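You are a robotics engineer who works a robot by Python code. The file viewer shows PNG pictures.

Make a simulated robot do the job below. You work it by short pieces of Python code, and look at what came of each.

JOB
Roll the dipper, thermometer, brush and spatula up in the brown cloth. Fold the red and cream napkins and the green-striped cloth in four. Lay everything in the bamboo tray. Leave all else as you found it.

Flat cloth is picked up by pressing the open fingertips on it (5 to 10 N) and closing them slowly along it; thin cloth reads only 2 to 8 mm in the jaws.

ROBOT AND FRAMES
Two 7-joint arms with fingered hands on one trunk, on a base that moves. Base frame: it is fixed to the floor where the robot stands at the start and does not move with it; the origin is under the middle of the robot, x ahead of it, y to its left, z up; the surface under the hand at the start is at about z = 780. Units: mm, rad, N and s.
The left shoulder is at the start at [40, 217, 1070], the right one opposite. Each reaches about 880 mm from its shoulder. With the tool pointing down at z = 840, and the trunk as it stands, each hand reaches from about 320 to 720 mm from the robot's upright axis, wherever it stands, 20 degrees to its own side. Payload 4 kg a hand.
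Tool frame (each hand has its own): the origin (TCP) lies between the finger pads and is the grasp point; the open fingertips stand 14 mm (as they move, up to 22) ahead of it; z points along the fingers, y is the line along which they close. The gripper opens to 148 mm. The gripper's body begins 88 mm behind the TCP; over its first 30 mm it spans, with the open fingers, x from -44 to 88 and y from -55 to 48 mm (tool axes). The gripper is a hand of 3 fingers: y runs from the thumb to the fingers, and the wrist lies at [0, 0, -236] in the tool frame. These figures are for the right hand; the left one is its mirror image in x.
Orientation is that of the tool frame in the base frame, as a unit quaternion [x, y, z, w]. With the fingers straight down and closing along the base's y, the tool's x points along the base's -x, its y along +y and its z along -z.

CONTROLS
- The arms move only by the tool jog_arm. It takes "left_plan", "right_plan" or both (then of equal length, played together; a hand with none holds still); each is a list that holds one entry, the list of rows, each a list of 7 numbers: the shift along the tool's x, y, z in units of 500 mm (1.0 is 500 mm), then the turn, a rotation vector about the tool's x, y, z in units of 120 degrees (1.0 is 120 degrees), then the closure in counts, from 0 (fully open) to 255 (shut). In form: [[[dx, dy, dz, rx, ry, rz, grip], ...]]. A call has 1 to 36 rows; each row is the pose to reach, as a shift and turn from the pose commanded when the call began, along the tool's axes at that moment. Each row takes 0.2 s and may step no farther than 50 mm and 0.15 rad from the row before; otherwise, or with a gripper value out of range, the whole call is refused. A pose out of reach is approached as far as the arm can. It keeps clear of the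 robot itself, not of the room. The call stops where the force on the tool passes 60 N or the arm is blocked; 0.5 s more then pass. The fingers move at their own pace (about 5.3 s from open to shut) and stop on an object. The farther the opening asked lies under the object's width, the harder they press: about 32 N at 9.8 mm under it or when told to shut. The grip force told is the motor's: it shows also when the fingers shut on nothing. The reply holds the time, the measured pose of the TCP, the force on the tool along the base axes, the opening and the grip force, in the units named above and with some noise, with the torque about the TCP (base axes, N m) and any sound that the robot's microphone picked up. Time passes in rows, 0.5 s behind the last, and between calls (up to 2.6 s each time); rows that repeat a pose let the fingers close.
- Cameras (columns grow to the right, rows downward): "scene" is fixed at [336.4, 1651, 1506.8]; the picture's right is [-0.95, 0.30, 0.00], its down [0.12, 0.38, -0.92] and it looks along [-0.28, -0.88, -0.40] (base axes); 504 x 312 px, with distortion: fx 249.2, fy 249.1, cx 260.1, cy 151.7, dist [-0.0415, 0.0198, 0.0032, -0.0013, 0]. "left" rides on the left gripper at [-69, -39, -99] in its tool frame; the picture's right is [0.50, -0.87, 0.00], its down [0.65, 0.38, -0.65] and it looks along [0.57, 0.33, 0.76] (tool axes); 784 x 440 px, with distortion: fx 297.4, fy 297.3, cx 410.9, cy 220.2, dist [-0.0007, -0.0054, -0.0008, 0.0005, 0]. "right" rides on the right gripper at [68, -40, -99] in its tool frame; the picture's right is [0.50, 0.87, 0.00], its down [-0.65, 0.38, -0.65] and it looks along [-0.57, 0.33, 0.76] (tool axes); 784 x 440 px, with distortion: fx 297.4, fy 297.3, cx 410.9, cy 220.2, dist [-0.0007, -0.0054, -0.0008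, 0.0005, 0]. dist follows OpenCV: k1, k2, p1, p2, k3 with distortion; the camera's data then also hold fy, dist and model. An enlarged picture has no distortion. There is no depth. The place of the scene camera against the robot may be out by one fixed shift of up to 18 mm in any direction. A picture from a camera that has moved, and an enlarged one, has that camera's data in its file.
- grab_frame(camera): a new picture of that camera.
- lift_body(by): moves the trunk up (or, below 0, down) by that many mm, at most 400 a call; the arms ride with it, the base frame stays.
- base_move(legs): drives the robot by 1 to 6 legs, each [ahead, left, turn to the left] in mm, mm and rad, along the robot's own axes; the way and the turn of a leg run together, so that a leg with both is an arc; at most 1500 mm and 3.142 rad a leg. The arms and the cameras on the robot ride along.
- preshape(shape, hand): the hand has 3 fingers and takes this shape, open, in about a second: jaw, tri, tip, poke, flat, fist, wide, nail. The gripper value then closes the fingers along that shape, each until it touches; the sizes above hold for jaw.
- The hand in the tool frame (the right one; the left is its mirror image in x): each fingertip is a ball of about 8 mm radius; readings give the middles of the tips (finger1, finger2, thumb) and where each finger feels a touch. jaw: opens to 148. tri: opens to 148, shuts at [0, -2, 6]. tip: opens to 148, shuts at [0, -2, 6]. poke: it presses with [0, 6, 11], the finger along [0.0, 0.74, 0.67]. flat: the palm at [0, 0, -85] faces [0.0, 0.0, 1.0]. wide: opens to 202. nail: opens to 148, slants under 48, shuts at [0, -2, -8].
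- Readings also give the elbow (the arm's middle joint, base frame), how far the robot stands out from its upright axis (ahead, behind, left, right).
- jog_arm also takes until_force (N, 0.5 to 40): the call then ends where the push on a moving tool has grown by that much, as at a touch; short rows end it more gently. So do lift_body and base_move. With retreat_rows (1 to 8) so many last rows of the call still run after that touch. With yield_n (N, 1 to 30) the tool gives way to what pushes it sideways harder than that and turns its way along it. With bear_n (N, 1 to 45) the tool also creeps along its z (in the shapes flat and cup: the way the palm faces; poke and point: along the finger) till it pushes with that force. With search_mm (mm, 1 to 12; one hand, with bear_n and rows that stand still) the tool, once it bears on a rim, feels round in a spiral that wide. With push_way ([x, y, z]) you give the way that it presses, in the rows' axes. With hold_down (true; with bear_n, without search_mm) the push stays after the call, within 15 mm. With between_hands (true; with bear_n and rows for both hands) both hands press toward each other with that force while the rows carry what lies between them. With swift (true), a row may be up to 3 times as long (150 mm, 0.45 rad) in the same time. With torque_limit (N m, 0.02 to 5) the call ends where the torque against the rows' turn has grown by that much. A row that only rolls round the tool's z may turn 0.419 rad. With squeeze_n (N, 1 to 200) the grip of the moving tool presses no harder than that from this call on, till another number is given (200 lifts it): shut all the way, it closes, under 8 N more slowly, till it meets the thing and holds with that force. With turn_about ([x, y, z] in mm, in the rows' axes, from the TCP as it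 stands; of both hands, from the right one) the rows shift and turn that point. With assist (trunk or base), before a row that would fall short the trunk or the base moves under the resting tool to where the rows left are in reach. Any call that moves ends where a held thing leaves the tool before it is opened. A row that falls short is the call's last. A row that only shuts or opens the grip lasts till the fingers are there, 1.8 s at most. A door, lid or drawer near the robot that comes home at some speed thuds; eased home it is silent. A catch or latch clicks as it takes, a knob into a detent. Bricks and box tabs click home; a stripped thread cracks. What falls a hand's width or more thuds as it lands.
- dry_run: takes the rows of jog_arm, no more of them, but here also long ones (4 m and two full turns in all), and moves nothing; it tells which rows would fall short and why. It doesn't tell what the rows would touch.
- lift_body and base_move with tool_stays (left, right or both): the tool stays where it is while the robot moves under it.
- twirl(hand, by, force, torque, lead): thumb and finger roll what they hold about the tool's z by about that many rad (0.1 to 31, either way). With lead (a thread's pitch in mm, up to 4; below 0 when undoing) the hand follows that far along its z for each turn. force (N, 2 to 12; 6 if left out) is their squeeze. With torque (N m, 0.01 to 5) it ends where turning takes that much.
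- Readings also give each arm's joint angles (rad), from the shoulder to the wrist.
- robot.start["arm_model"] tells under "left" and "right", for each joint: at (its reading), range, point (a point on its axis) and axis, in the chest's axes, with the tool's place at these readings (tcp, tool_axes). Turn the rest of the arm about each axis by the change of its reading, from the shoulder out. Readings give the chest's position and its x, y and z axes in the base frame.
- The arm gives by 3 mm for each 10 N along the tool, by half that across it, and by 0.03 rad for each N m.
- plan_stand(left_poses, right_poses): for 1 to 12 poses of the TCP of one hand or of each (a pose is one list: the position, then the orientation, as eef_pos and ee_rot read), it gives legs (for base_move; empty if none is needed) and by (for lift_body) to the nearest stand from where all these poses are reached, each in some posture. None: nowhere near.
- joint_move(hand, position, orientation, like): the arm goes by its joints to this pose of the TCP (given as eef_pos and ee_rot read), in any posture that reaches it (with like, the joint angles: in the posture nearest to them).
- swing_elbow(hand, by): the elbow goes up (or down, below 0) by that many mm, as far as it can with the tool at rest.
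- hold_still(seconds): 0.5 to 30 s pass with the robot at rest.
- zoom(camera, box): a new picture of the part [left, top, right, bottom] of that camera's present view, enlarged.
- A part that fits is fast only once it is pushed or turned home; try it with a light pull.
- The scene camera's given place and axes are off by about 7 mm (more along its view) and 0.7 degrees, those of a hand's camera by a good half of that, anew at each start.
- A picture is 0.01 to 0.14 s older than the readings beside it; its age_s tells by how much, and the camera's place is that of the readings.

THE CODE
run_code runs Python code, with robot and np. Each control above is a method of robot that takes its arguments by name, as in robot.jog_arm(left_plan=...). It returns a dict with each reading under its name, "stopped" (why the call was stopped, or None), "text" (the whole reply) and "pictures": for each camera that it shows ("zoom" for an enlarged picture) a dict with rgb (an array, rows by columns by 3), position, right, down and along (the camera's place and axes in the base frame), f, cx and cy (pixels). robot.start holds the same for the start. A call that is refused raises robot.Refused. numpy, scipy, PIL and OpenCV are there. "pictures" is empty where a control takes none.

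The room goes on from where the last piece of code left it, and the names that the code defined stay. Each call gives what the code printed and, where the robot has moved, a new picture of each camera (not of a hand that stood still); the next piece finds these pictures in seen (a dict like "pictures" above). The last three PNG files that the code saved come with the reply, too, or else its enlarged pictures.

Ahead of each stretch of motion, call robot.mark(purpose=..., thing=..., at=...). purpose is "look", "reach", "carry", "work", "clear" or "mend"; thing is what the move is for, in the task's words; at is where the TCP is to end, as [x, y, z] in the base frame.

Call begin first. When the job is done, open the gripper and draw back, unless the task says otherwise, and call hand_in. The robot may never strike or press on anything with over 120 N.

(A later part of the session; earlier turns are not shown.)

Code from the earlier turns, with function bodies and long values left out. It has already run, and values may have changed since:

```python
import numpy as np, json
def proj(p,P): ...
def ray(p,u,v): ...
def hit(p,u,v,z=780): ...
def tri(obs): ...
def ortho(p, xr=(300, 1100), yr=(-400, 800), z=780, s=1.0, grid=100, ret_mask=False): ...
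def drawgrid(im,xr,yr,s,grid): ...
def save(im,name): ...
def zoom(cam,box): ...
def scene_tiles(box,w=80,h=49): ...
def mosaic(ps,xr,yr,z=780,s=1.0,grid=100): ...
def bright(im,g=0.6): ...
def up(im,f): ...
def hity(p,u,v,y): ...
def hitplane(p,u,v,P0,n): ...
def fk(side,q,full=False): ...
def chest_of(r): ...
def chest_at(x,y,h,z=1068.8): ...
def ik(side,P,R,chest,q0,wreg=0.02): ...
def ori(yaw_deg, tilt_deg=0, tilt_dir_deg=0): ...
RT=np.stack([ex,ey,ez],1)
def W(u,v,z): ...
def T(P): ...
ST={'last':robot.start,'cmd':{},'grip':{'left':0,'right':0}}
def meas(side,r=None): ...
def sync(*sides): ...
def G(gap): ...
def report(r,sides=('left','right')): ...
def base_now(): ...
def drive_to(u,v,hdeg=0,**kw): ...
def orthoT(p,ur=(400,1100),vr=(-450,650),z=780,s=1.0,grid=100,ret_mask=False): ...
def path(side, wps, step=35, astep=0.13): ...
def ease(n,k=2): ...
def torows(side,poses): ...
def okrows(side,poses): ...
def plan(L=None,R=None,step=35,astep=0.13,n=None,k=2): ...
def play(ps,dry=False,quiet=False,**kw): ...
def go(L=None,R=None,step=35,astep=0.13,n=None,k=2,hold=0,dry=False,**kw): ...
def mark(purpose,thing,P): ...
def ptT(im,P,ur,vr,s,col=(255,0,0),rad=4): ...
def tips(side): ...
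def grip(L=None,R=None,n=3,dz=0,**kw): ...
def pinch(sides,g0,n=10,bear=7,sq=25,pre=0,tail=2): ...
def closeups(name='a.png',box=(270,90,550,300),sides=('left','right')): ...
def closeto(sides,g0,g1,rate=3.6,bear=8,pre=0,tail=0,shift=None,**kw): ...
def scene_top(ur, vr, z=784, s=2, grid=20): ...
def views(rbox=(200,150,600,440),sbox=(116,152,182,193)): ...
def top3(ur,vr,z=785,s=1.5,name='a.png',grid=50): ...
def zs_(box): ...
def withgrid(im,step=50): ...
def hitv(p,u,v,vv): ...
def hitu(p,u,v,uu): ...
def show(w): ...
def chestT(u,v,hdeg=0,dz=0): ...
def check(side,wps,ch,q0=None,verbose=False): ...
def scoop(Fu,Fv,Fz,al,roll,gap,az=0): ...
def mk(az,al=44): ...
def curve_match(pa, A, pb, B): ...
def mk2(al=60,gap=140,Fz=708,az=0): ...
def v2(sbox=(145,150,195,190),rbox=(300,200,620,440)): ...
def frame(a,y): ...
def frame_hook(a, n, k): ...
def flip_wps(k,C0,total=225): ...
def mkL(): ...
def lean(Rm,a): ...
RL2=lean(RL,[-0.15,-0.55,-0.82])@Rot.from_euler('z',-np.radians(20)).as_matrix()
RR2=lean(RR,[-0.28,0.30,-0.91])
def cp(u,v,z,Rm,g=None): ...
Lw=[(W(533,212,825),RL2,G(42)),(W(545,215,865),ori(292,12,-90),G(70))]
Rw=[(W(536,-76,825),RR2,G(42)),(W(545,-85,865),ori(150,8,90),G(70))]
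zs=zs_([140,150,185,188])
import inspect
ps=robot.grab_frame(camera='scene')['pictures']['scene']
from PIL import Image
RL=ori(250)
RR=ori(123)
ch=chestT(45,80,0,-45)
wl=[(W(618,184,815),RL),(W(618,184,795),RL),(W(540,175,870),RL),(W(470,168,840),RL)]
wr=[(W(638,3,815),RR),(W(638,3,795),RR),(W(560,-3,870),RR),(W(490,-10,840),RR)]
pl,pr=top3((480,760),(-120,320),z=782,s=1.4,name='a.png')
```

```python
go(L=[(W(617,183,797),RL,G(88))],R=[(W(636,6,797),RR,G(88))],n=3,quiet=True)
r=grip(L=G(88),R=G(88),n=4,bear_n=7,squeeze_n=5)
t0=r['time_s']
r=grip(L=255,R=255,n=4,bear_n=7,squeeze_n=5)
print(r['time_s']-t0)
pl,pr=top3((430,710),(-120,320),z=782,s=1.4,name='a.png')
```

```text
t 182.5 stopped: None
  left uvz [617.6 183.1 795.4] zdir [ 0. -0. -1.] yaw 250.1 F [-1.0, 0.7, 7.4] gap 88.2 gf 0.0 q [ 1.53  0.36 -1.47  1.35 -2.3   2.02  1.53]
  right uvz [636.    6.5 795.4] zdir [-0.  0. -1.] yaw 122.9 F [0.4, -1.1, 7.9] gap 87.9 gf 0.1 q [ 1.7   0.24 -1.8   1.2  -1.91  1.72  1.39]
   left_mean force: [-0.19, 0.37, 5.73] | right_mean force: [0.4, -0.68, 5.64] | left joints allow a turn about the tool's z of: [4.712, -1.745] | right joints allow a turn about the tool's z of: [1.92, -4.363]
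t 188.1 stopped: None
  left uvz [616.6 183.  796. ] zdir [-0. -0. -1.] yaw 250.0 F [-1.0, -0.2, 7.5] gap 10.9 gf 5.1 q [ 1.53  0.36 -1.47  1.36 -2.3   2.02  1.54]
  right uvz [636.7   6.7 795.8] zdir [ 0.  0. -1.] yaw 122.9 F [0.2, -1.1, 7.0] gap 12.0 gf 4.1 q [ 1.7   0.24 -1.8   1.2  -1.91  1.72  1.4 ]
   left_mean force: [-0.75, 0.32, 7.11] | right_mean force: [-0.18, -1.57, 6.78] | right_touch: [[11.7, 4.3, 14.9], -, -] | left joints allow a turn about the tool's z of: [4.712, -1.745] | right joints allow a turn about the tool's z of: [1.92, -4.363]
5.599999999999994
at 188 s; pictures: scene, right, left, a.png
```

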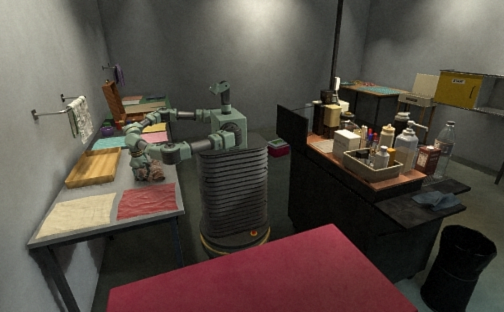

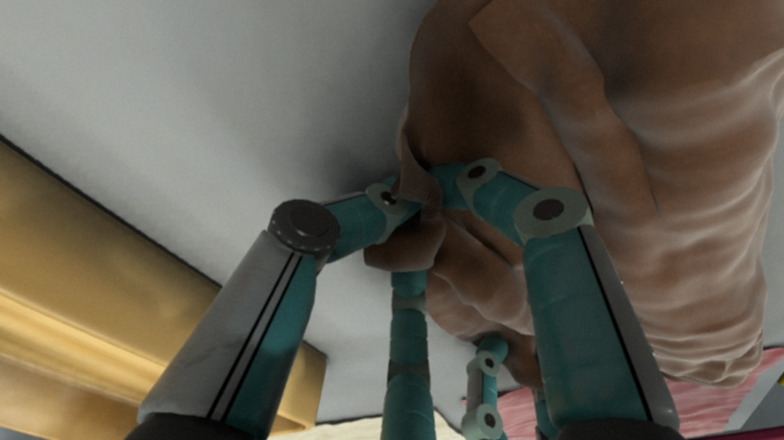

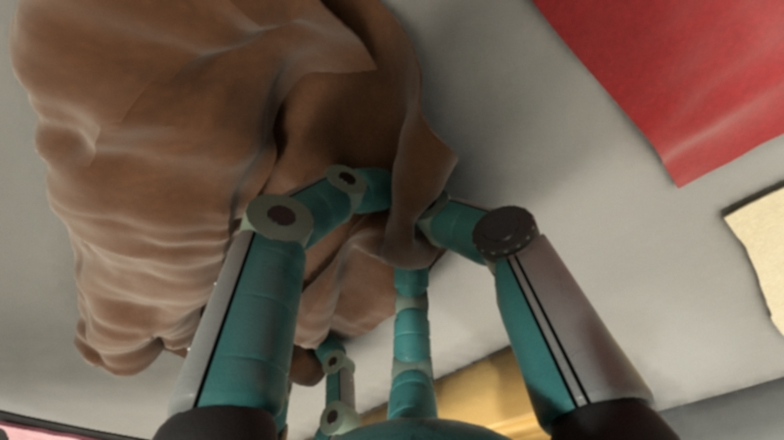

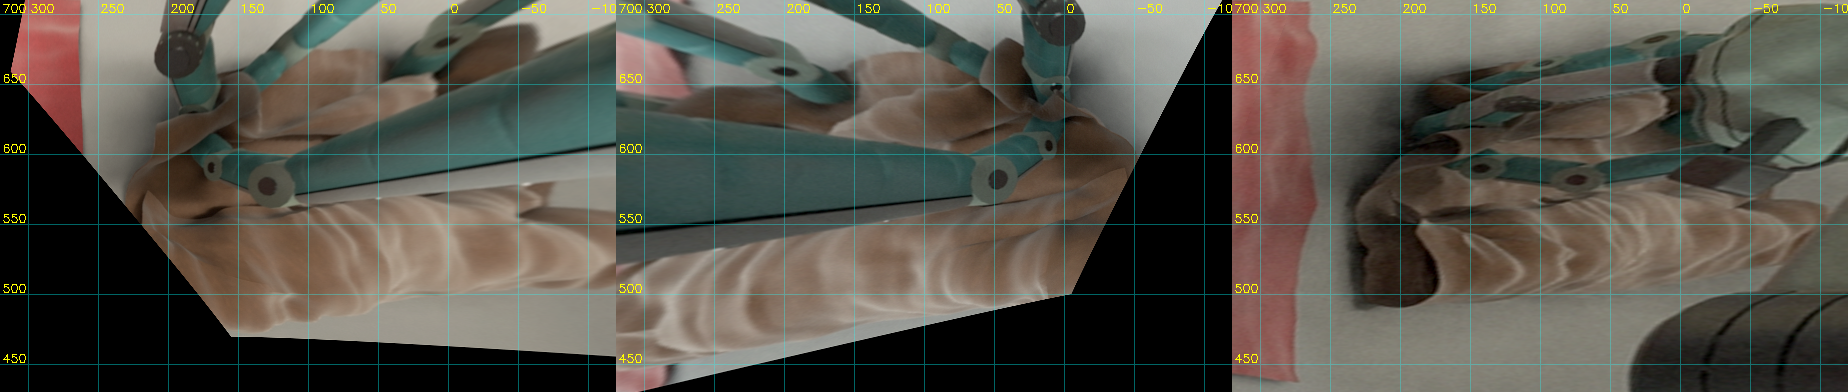

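```python
mark('work','wrap the tail of the brown cloth over the bundle',W(530,176,846))
r=grip(L=255,R=255,n=2,squeeze_n=11)
go(L=[(W(610,182,822),RL,255),(W(578,179,848),RL,255),(W(535,176,850),RL,255)],R=[(W(629,6,822),RR,255),(W(595,2,848),RR,255),(W(550,-1,850),RR,255)],step=14,hold=1)
p=zs_([135,140,190,195]); save(bright(p['rgb'],0.7),'a.png')
```

```text
t 189.1 stopped: None
  left uvz [616.6 183.1 795.9] zdir [-0. -0. -1.] yaw 250.0 F [-1.6, 0.5, 7.4] gap 7.6 gf 11.0 q [ 1.53  0.36 -1.47  1.35 -2.3   2.02  1.53]
  right uvz [636.6   6.5 796.1] zdir [ 0.  0. -1.] yaw 122.9 F [-0.3, -1.6, 7.6] gap 7.0 gf 11.3 q [ 1.7   0.24 -1.8   1.19 -1.91  1.72  1.39]
   left_mean force: [-1.09, -0.03, 7.3] | right_mean force: [-0.1, -1.54, 7.44] | right_touch: [[12.2, 4.9, 16.1], -, -] | left joints allow a turn about the tool's z of: [4.712, -1.745] | right joints allow a turn about the tool's z of: [1.92, -4.363]
  off right [-0.3 -0.5 -4.7]
t 191.7 stopped: None
  left uvz [535.9 176.  847.2] zdir [-0. -0. -1.] yaw 250.1 F [0.2, -0.1, 0.2] gap 6.4 gf 10.9 q [ 1.6   0.46 -1.42  1.73 -2.26  2.15  1.76]
  right uvz [549.7  -1.5 845.3] zdir [ 0.  0. -1.] yaw 122.9 F [-0.6, -0.7, 0.0] gap 4.8 gf 11.0 q [ 1.81  0.4  -1.74  1.66 -1.92  1.78  1.67]
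   left joints allow a turn about the tool's z of: [4.887, -1.571] | right joints allow a turn about the tool's z of: [1.92, -4.712]
at 192 s; pictures: scene, right, left, a.png
```

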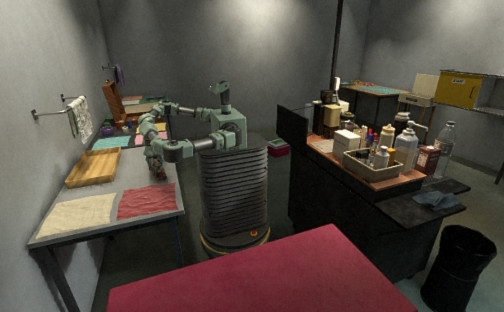

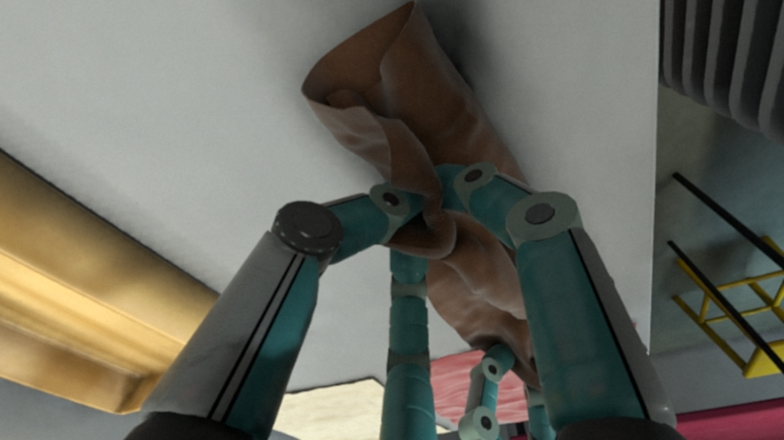

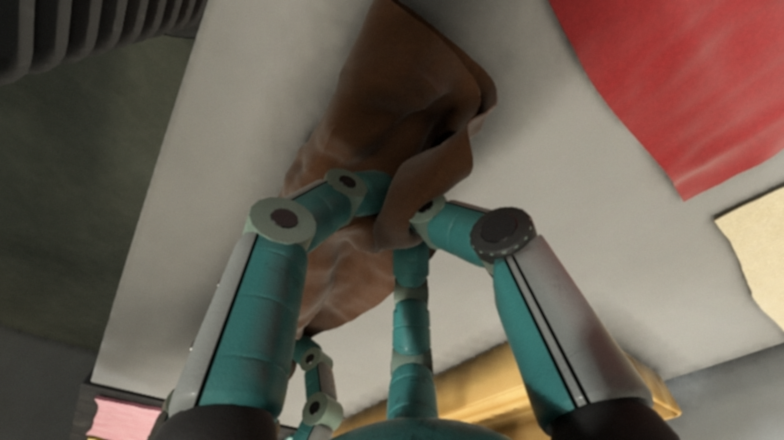

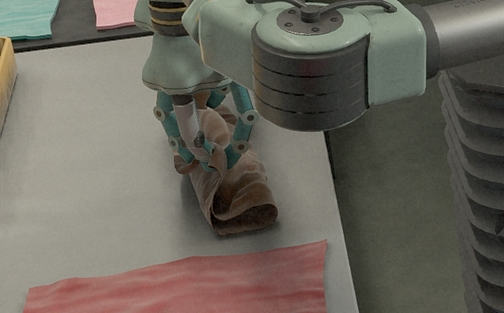

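```python
p=zs_([145,155,180,182]); 
a=bright(p['rgb'],0.6)
Image.fromarray(a).resize((a.shape[1]*2,a.shape[0]*2),Image.LANCZOS).save('a.png')
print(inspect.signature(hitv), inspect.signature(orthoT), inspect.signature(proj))
def side_view(p,v,ur,zr,s=4,grid=20):
    import cv2
    us=np.arange(ur[1],ur[0],-1/s); zs=np.arange(zr[1],zr[0],-1/s)
    U,Z=np.meshgrid(us,zs); P=np.stack([U,np.full_like(U,v),Z],-1).reshape(-1,3)@RT.T
    d=P-np.array(p['position']); x=d@np.array(p['right']); y=d@np.array(p['down']); z=d@np.array(p['along'])
    mx=(p['f']*x/z+p['cx']).reshape(U.shape).astype('f4'); my=(p['f']*y/z+p['cy']).reshape(U.shape).astype('f4')
    im=cv2.remap(np.ascontiguousarray(p['rgb']),mx,my,cv2.INTER_CUBIC); im=np.ascontiguousarray(bright(im,0.6))
    for u in range(int(np.ceil(ur[0]/grid))*grid,ur[1],grid):
        x=int((ur[1]-u)*s); cv2.line(im,(x,0),(x,12),(0,255,255),1); cv2.putText(im,str(u),(x+2,22),0,0.4,(255,255,0),1)
    for z in range(int(np.ceil(zr[0]/grid))*grid,zr[1],grid):
        y=int((zr[1]-z)*s); cv2.line(im,(0,y),(12,y),(0,255,255),1); cv2.putText(im,str(z),(14,y),0,0.4,(255,255,0),1)
    return im
save(side_view(p,228,(440,640),(760,900)),'b.png')
print(W(1,0,0),RT@np.array([1,0,0]))
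```

```text
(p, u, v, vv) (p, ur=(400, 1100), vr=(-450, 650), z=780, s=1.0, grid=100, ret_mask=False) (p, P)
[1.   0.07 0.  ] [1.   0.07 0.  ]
at 192 s; pictures: a.png, b.png
```

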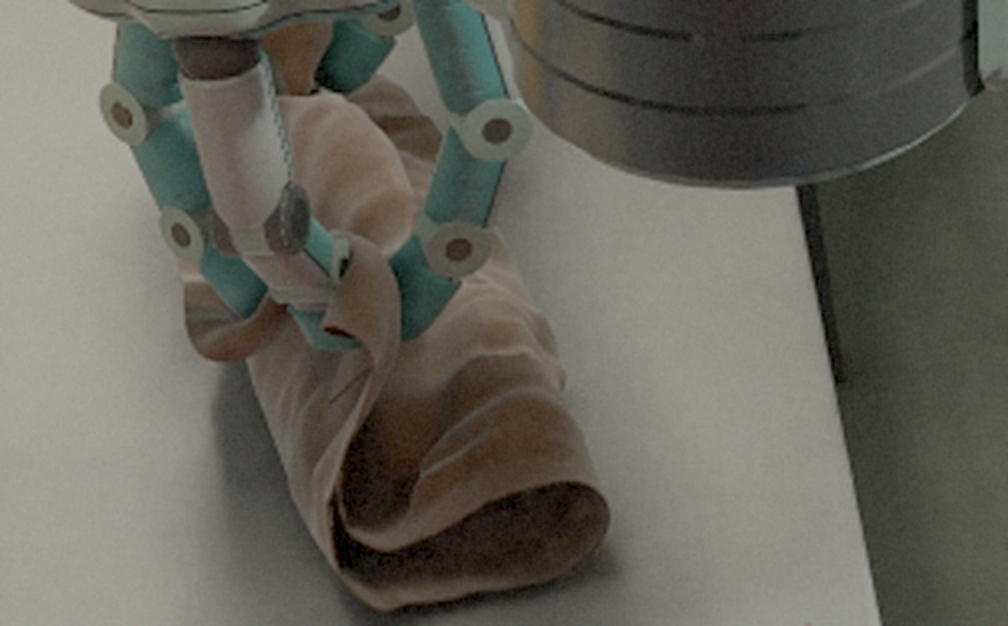

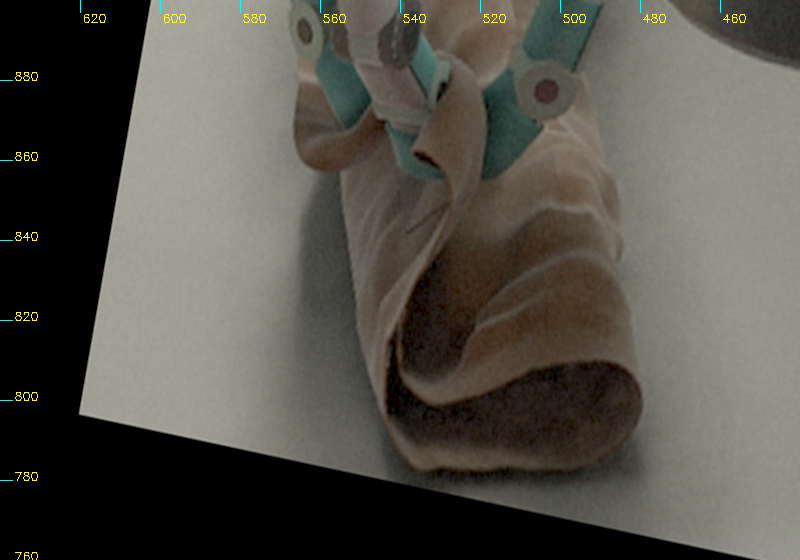

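```python
go(L=[(W(512,175,842),RL,255),(W(494,174,830),RL,255)],R=[(W(528,-2,842),RR,255),(W(510,-3,829),RR,255)],step=9,hold=1)
p=zs_([145,155,180,182]); 
save(side_view(p,228,(420,620),(760,900)),'b.png')
```

```text
t 193.8 stopped: None
  left uvz [495.  174.3 827.2] zdir [ 0. -0. -1.] yaw 250.0 F [0.6, -0.2, 0.3] gap 6.4 gf 10.6 q [ 1.54  0.49 -1.4   1.91 -2.29  2.15  1.9 ]
  right uvz [510.4  -3.2 829.4] zdir [ 0.  0. -1.] yaw 122.9 F [-0.1, -0.3, 0.0] gap 4.8 gf 10.3 q [ 1.78  0.45 -1.72  1.83 -1.95  1.76  1.81]
   left joints allow a turn about the tool's z of: [5.061, -1.571] | right joints allow a turn about the tool's z of: [1.745, -4.887]
at 194 s; pictures: scene, right, left, b.png
```

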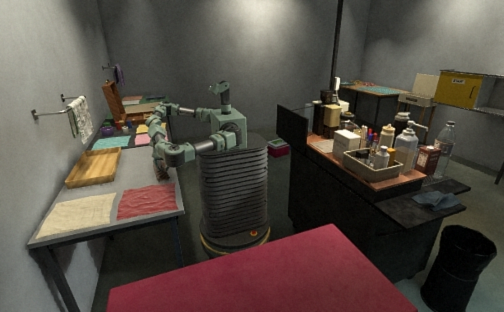

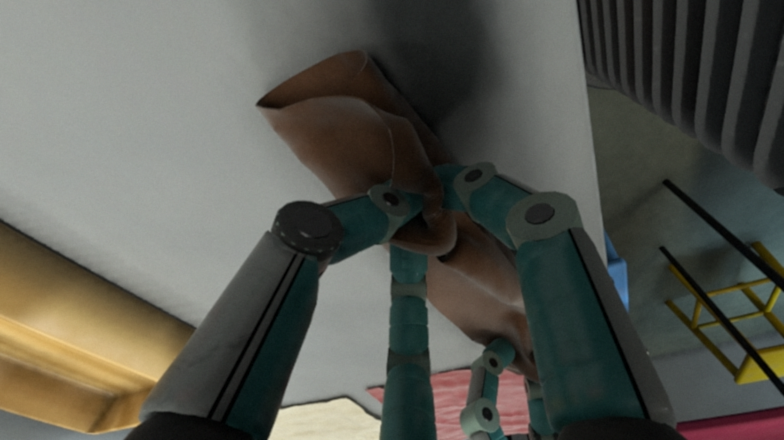

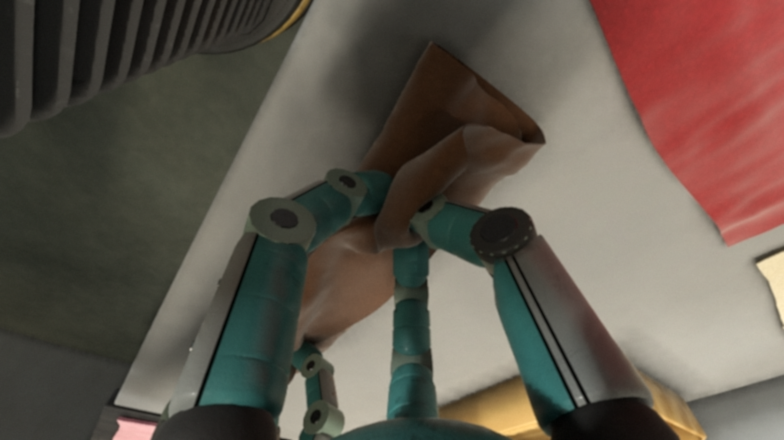

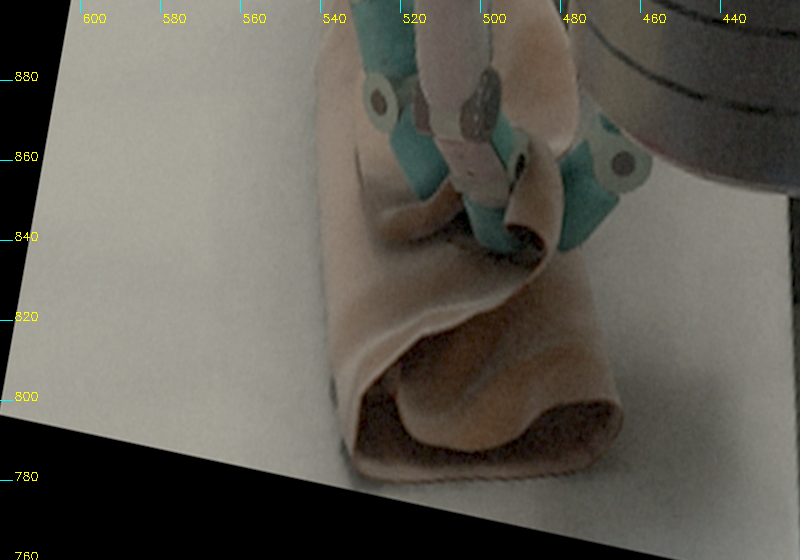

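```python
Pl,_=ST['cmd']['left']; Pr,_=ST['cmd']['right']
ps={'left':[],'right':[]}
for i in range(1,10):
    f=min(1,i/8)
    ps['left'].append((W(494-16*f,174+17*f,829-4*f),RL,G(52)))
    ps['right'].append((W(510-15*f,-3-18*f,828-4*f),RR,G(52)))
play(ps)
p=zs_([145,155,180,182]); 
save(side_view(p,228,(420,620),(760,900)),'b.png')
```

```text
t 196.9 stopped: None
  left uvz [479.2 190.9 821.9] zdir [-0. -0. -1.] yaw 250.1 F [-0.2, -0.2, 0.8] gap 52.4 gf 0.1 q [ 1.53  0.54 -1.39  1.99 -2.29  2.15  1.92]
  right uvz [495.5 -20.7 824.2] zdir [ 0.  0. -1.] yaw 122.9 F [-0.6, 0.4, 0.6] gap 52.9 gf 0.1 q [ 1.78  0.5  -1.72  1.92 -1.96  1.76  1.84]
   left joints allow a turn about the tool's z of: [5.061, -1.396] | right joints allow a turn about the tool's z of: [1.745, -4.887]
at 197 s; pictures: scene, right, left, b.png
```

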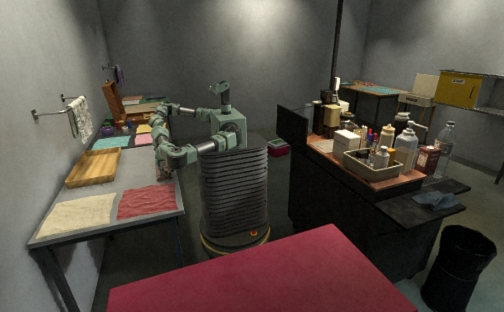

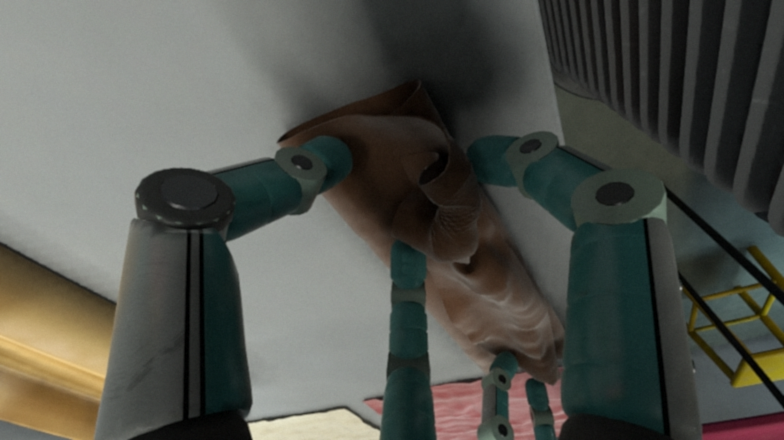

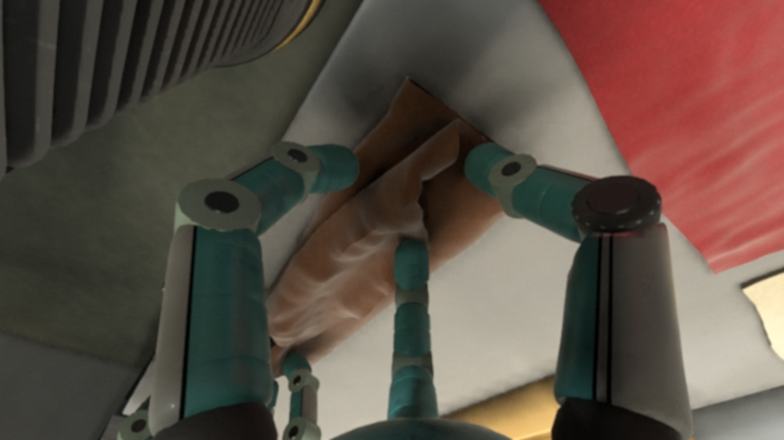

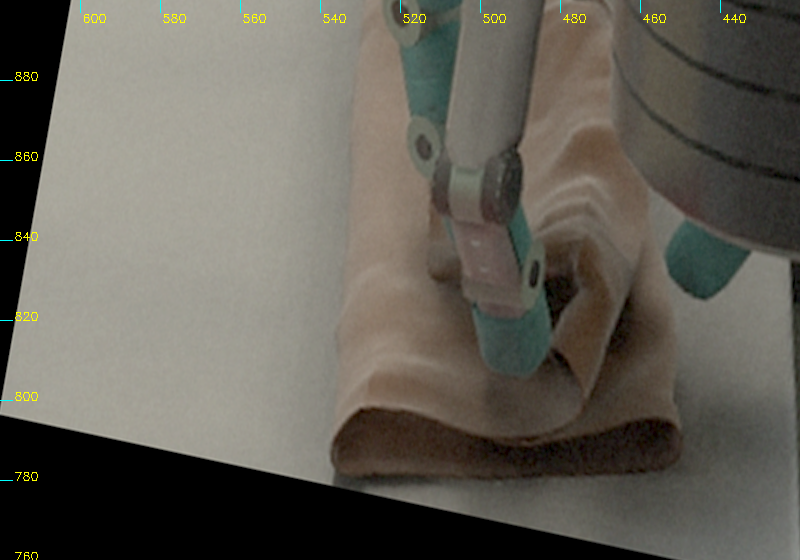

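```python
pl,pr=top3((410,600),(-110,280),z=805,s=1.65,name='a.png')
zl=zoom('left',[240,40,560,400]); zr=zoom('right',[260,50,600,410])
import cv2
a=bright(zl['rgb'],0.6); b=bright(zr['rgb'],0.6)
h=760
a=cv2.resize(a,(int(a.shape[1]*h/a.shape[0]),h),interpolation=cv2.INTER_CUBIC); b=cv2.resize(b,(int(b.shape[1]*h/b.shape[0]),h),interpolation=cv2.INTER_CUBIC)
save(np.hstack([a,b]),'b.png')
p=zs_([140,148,188,186]); a=bright(p['rgb'],0.6); save(cv2.resize(a,None,fx=2,fy=2,interpolation=cv2.INTER_CUBIC),'c.png')
print([T(t).round(0) for t in tips('left')],[T(t).round(0) for t in tips('right')])
```

```text
[array([445., 185., 816.]), array([502., 165., 815.]), array([490., 223., 815.])] [array([461., -23., 818.]), array([510.,   9., 818.]), array([513., -49., 818.])]
at 197 s; pictures: a.png, c.png
```

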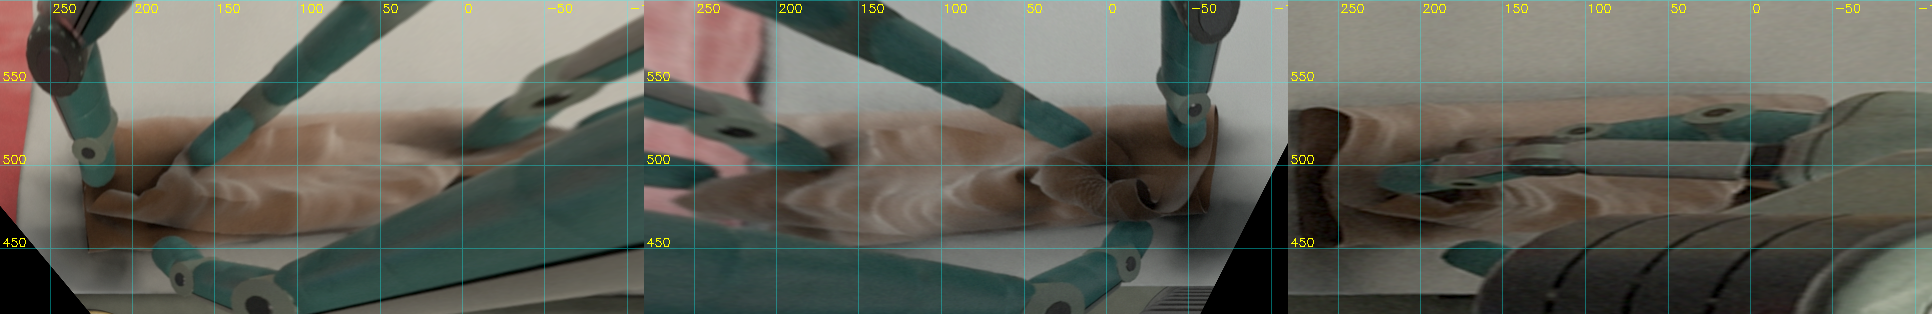

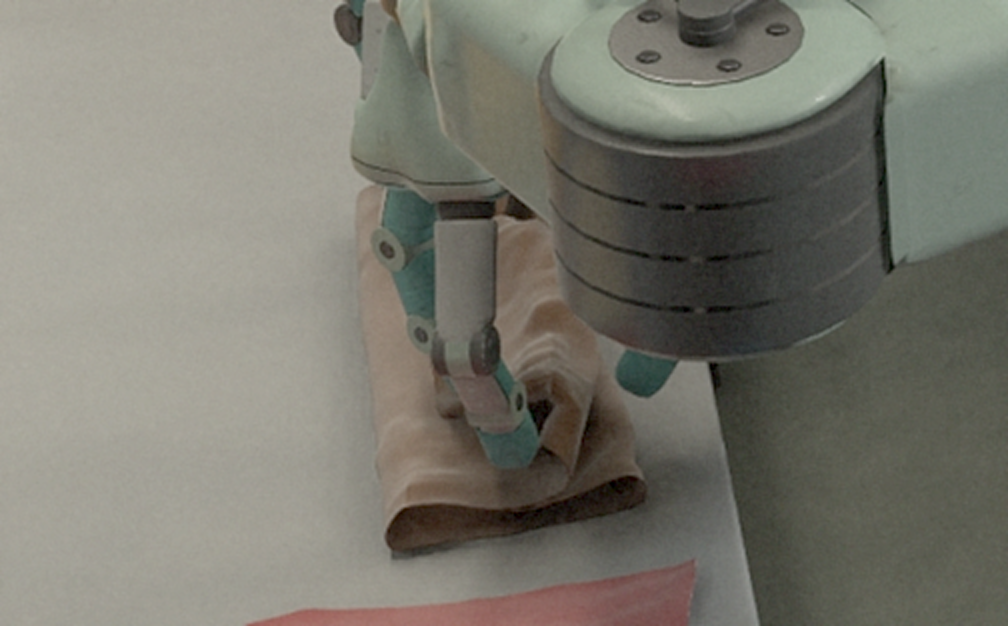

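View b.png

```text
The path b.png is not an absolute path, it should start with `/`. Maybe you meant /b.png?
```

```python
save(cv2.resize(bright(zl['rgb'],0.6),None,fx=1.8,fy=1.8,interpolation=cv2.INTER_CUBIC),'a.png')
save(cv2.resize(bright(zr['rgb'],0.6),None,fx=1.8,fy=1.8,interpolation=cv2.INTER_CUBIC),'b.png')
```

```text
at 197 s; pictures: a.png, b.png
```

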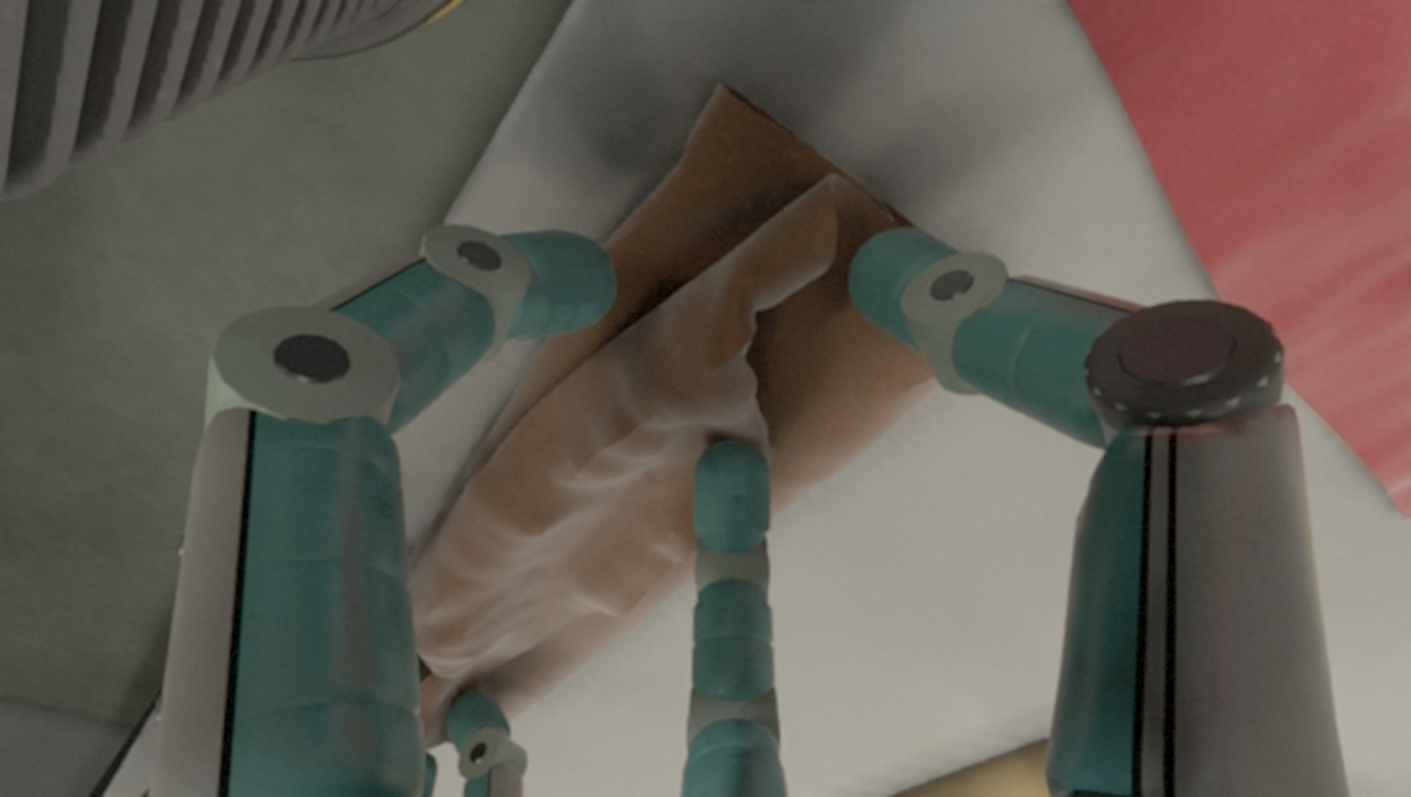

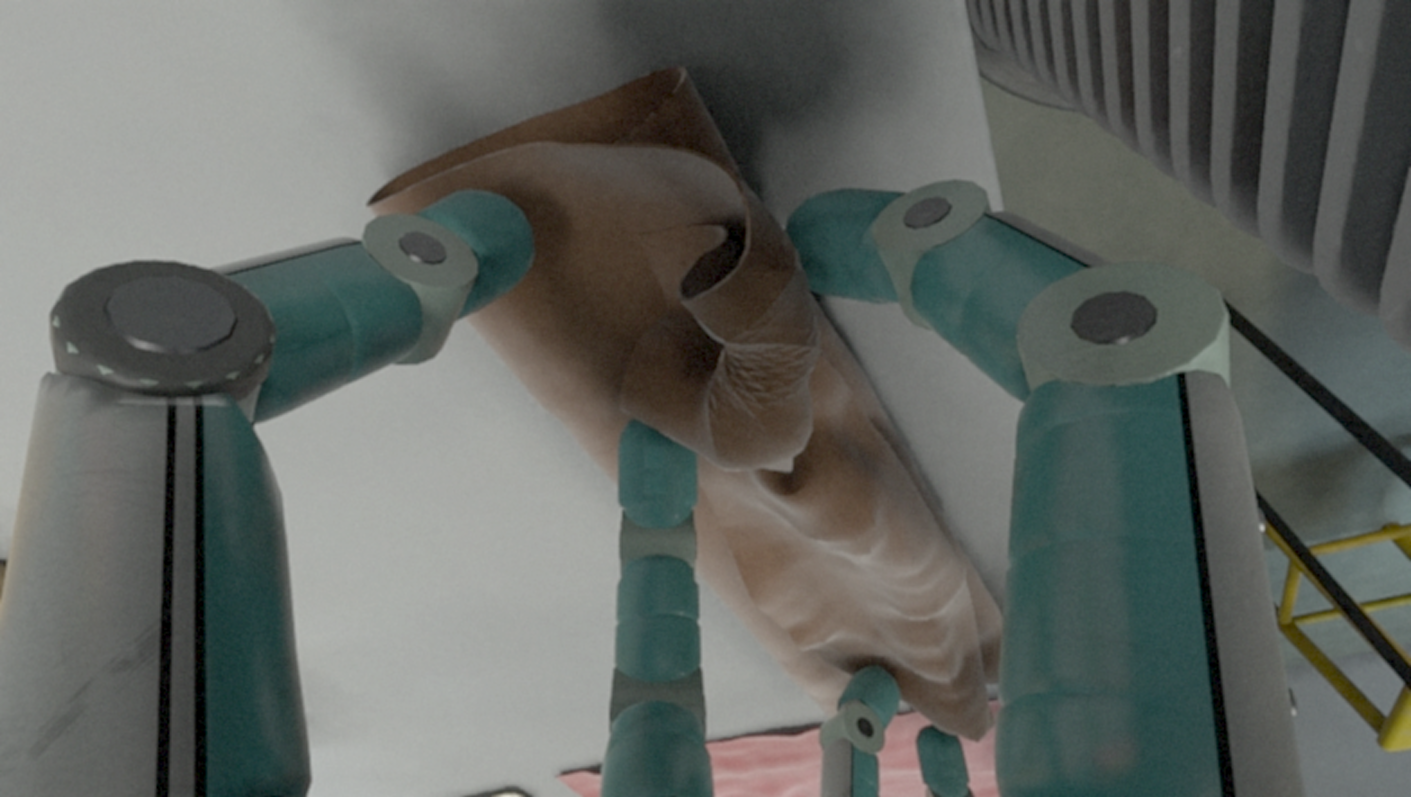

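```python
go(L=[(W(447,190,825),RL,G(52))],R=[(W(461,-19,825),RR,G(52))],step=7,hold=1)
pl,pr=top3((390,580),(-110,280),z=805,s=1.65,name='a.png')
p=zs_([145,150,193,188]); a=bright(p['rgb'],0.6); save(cv2.resize(a,None,fx=2,fy=2,interpolation=cv2.INTER_CUBIC),'c.png')
```

```text
t 198.6 stopped: None
  left uvz [447.7 190.7 821.9] zdir [-0. -0. -1.] yaw 250.1 F [0.4, -0.1, 0.4] gap 52.6 gf 0.0 q [ 1.51  0.56 -1.36  2.11 -2.29  2.17  2.02]
  right uvz [462.3 -18.7 824.8] zdir [ 0.  0. -1.] yaw 122.9 F [0.2, -0.1, -0.8] gap 52.9 gf 0.0 q [ 1.78  0.52 -1.7   2.04 -1.98  1.76  1.95]
   left joints allow a turn about the tool's z of: [5.236, -1.396] | right joints allow a turn about the tool's z of: [1.571, -4.887]
at 199 s; pictures: scene, right, left, a.png, c.png
```

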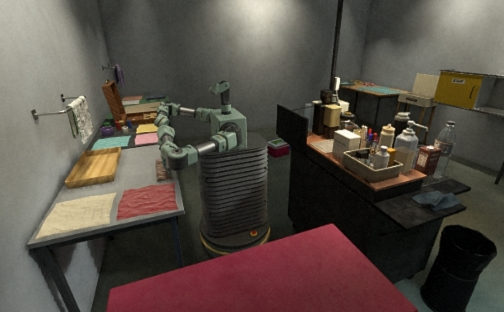

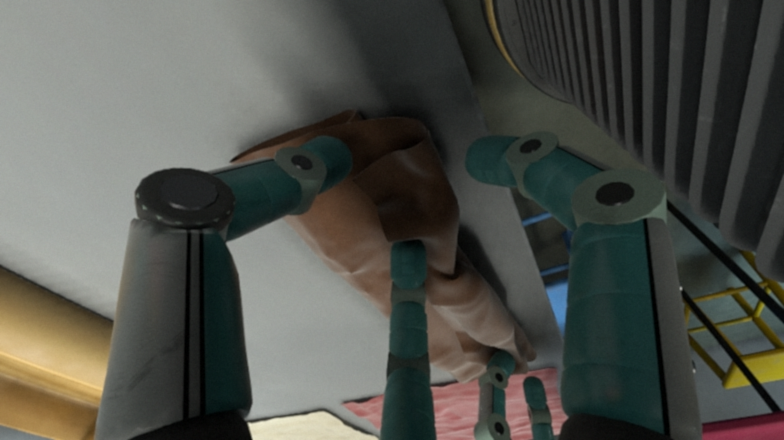

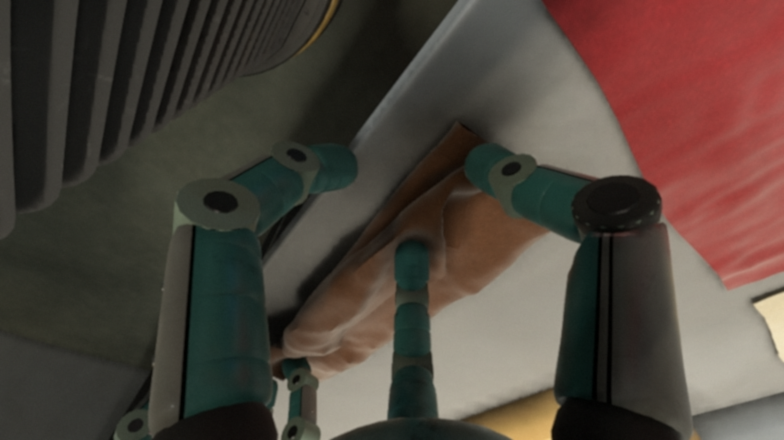

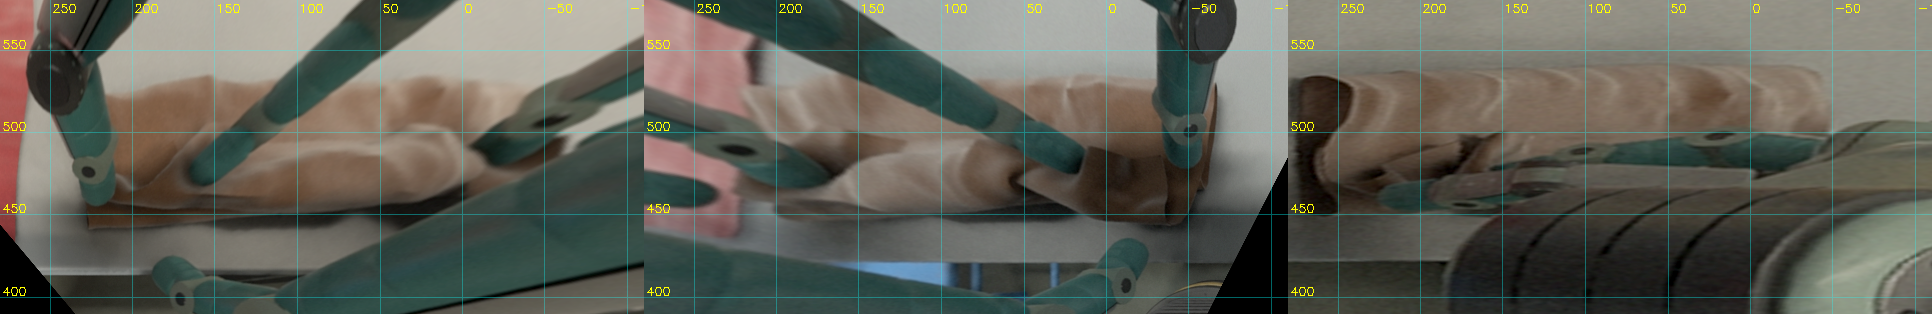

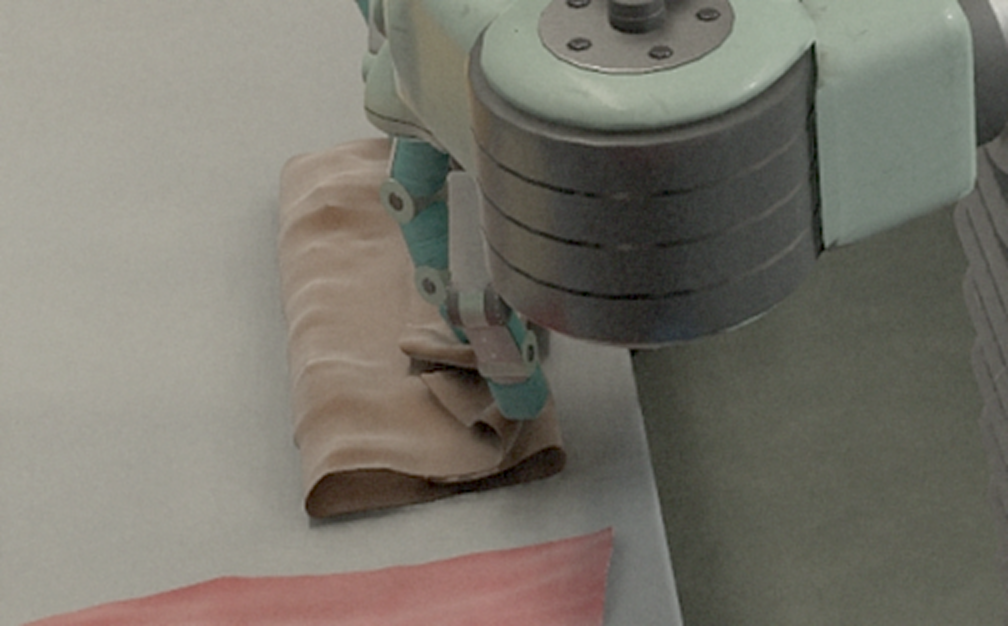

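```python
go(L=[(W(449,194,845),RL,G(45)),(W(490,225,852),RL,G(34))],R=[(W(443,0,824),RR,G(52)),(W(436,55,823),RR,G(52))],step=10,hold=1)
pl,pr=top3((390,580),(-110,280),z=805,s=1.65,name='a.png')
p=zs_([145,150,193,188]); a=bright(p['rgb'],0.6); save(cv2.resize(a,None,fx=2,fy=2,interpolation=cv2.INTER_CUBIC),'c.png')
```

```text
t 201.2 stopped: None
  left uvz [490.9 225.9 849. ] zdir [-0. -0. -1.] yaw 250.0 F [0.0, -0.5, 0.6] gap 33.3 gf 0.1 q [ 1.59  0.62 -1.39  1.96 -2.24  2.17  1.81]
  right uvz [436.6  55.6 823.5] zdir [ 0.  0. -1.] yaw 122.9 F [0.0, -0.7, -0.9] gap 52.9 gf 0.0 q [ 1.74  0.32 -1.65  2.02 -1.99  1.78  2.13]
   left joints allow a turn about the tool's z of: [4.887, -1.571] | right joints allow a turn about the tool's z of: [1.396, -5.236]
at 201 s; pictures: scene, right, left, a.png, c.png
```

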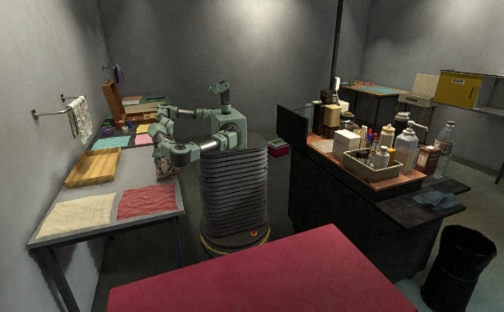

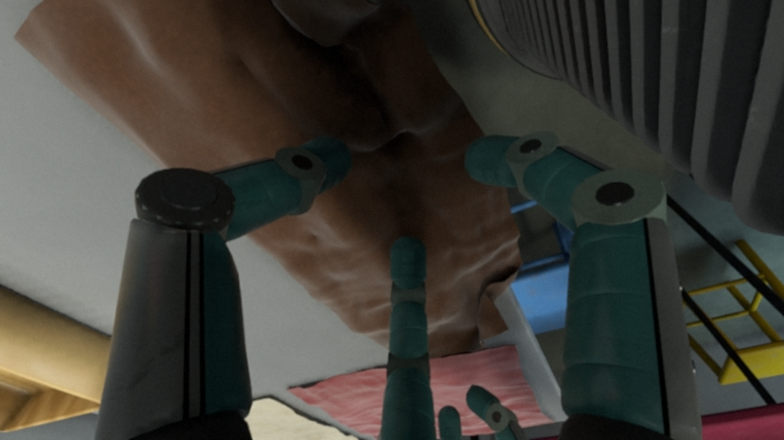

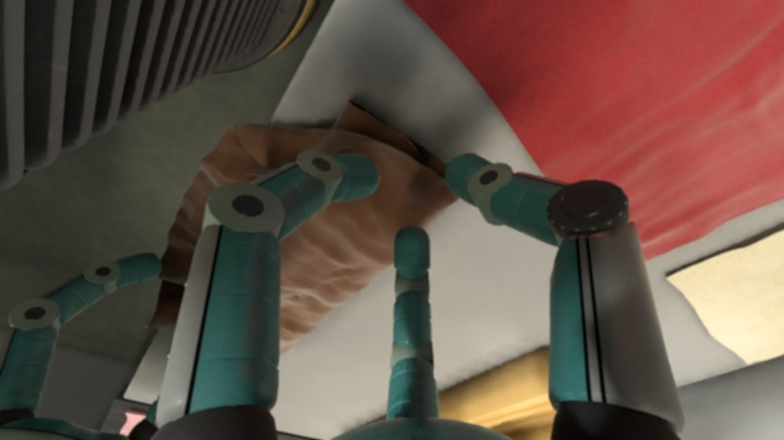

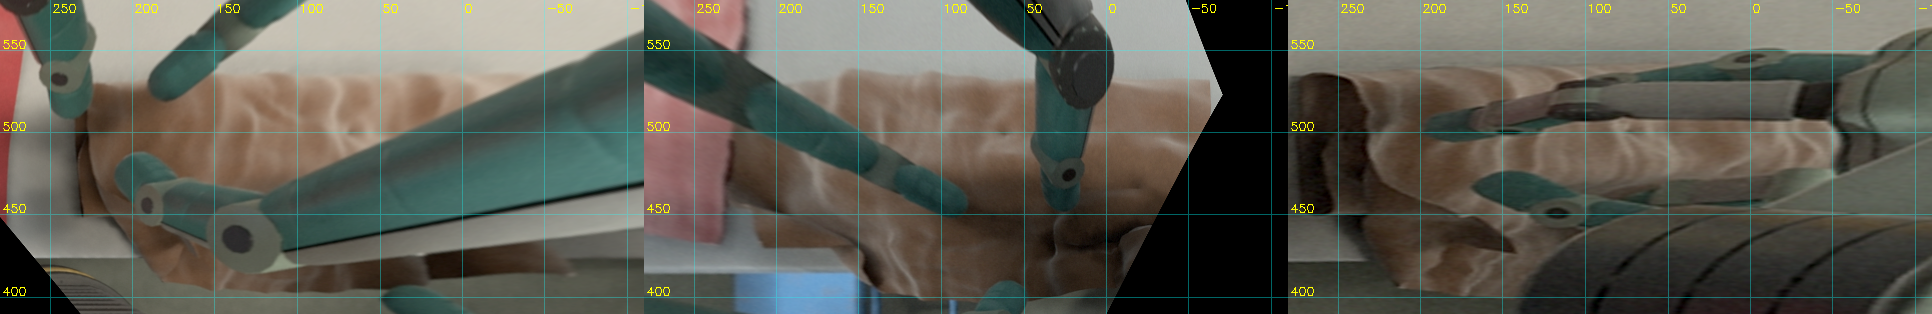

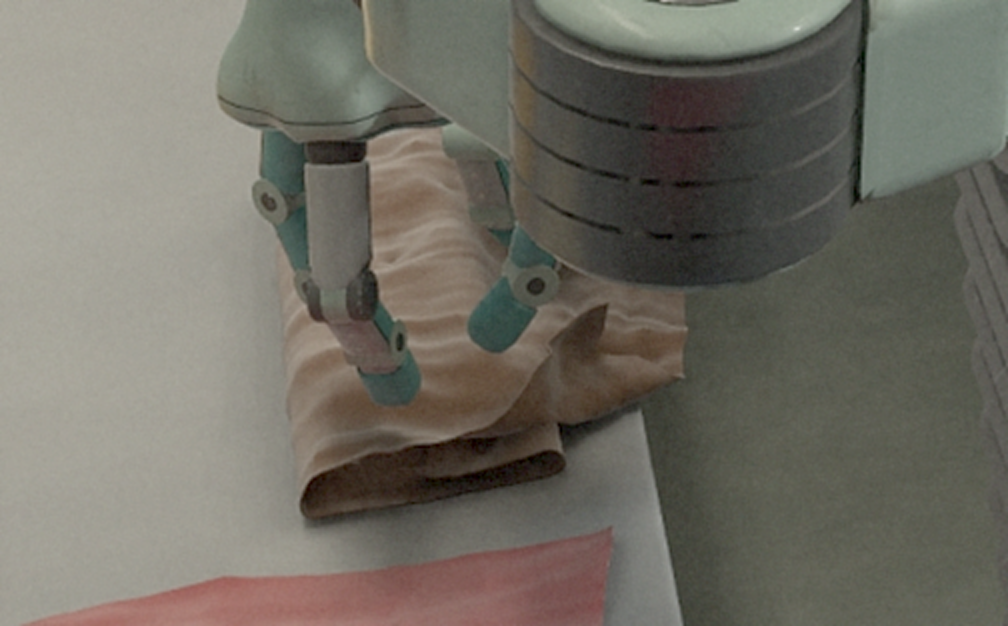

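```python
zl=zoom('left',[100,60,480,380])
save(cv2.resize(bright(zl['rgb'],0.55),None,fx=1.8,fy=1.8,interpolation=cv2.INTER_CUBIC),'a.png')
zr=zoom('right',[0,0,784,440])
save(cv2.resize(bright(zr['rgb'],0.5),None,fx=1.8,fy=1.8,interpolation=cv2.INTER_CUBIC),'b.png')
zr2=zoom('right',[380,220,600,400])
save(cv2.resize(bright(zr2['rgb'],0.5),None,fx=1.5,fy=1.5,interpolation=cv2.INTER_CUBIC),'c.png')
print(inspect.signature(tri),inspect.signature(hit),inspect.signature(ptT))
```

```text
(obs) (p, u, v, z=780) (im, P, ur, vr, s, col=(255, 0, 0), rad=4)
at 201 s; pictures: a.png, b.png, c.png
```

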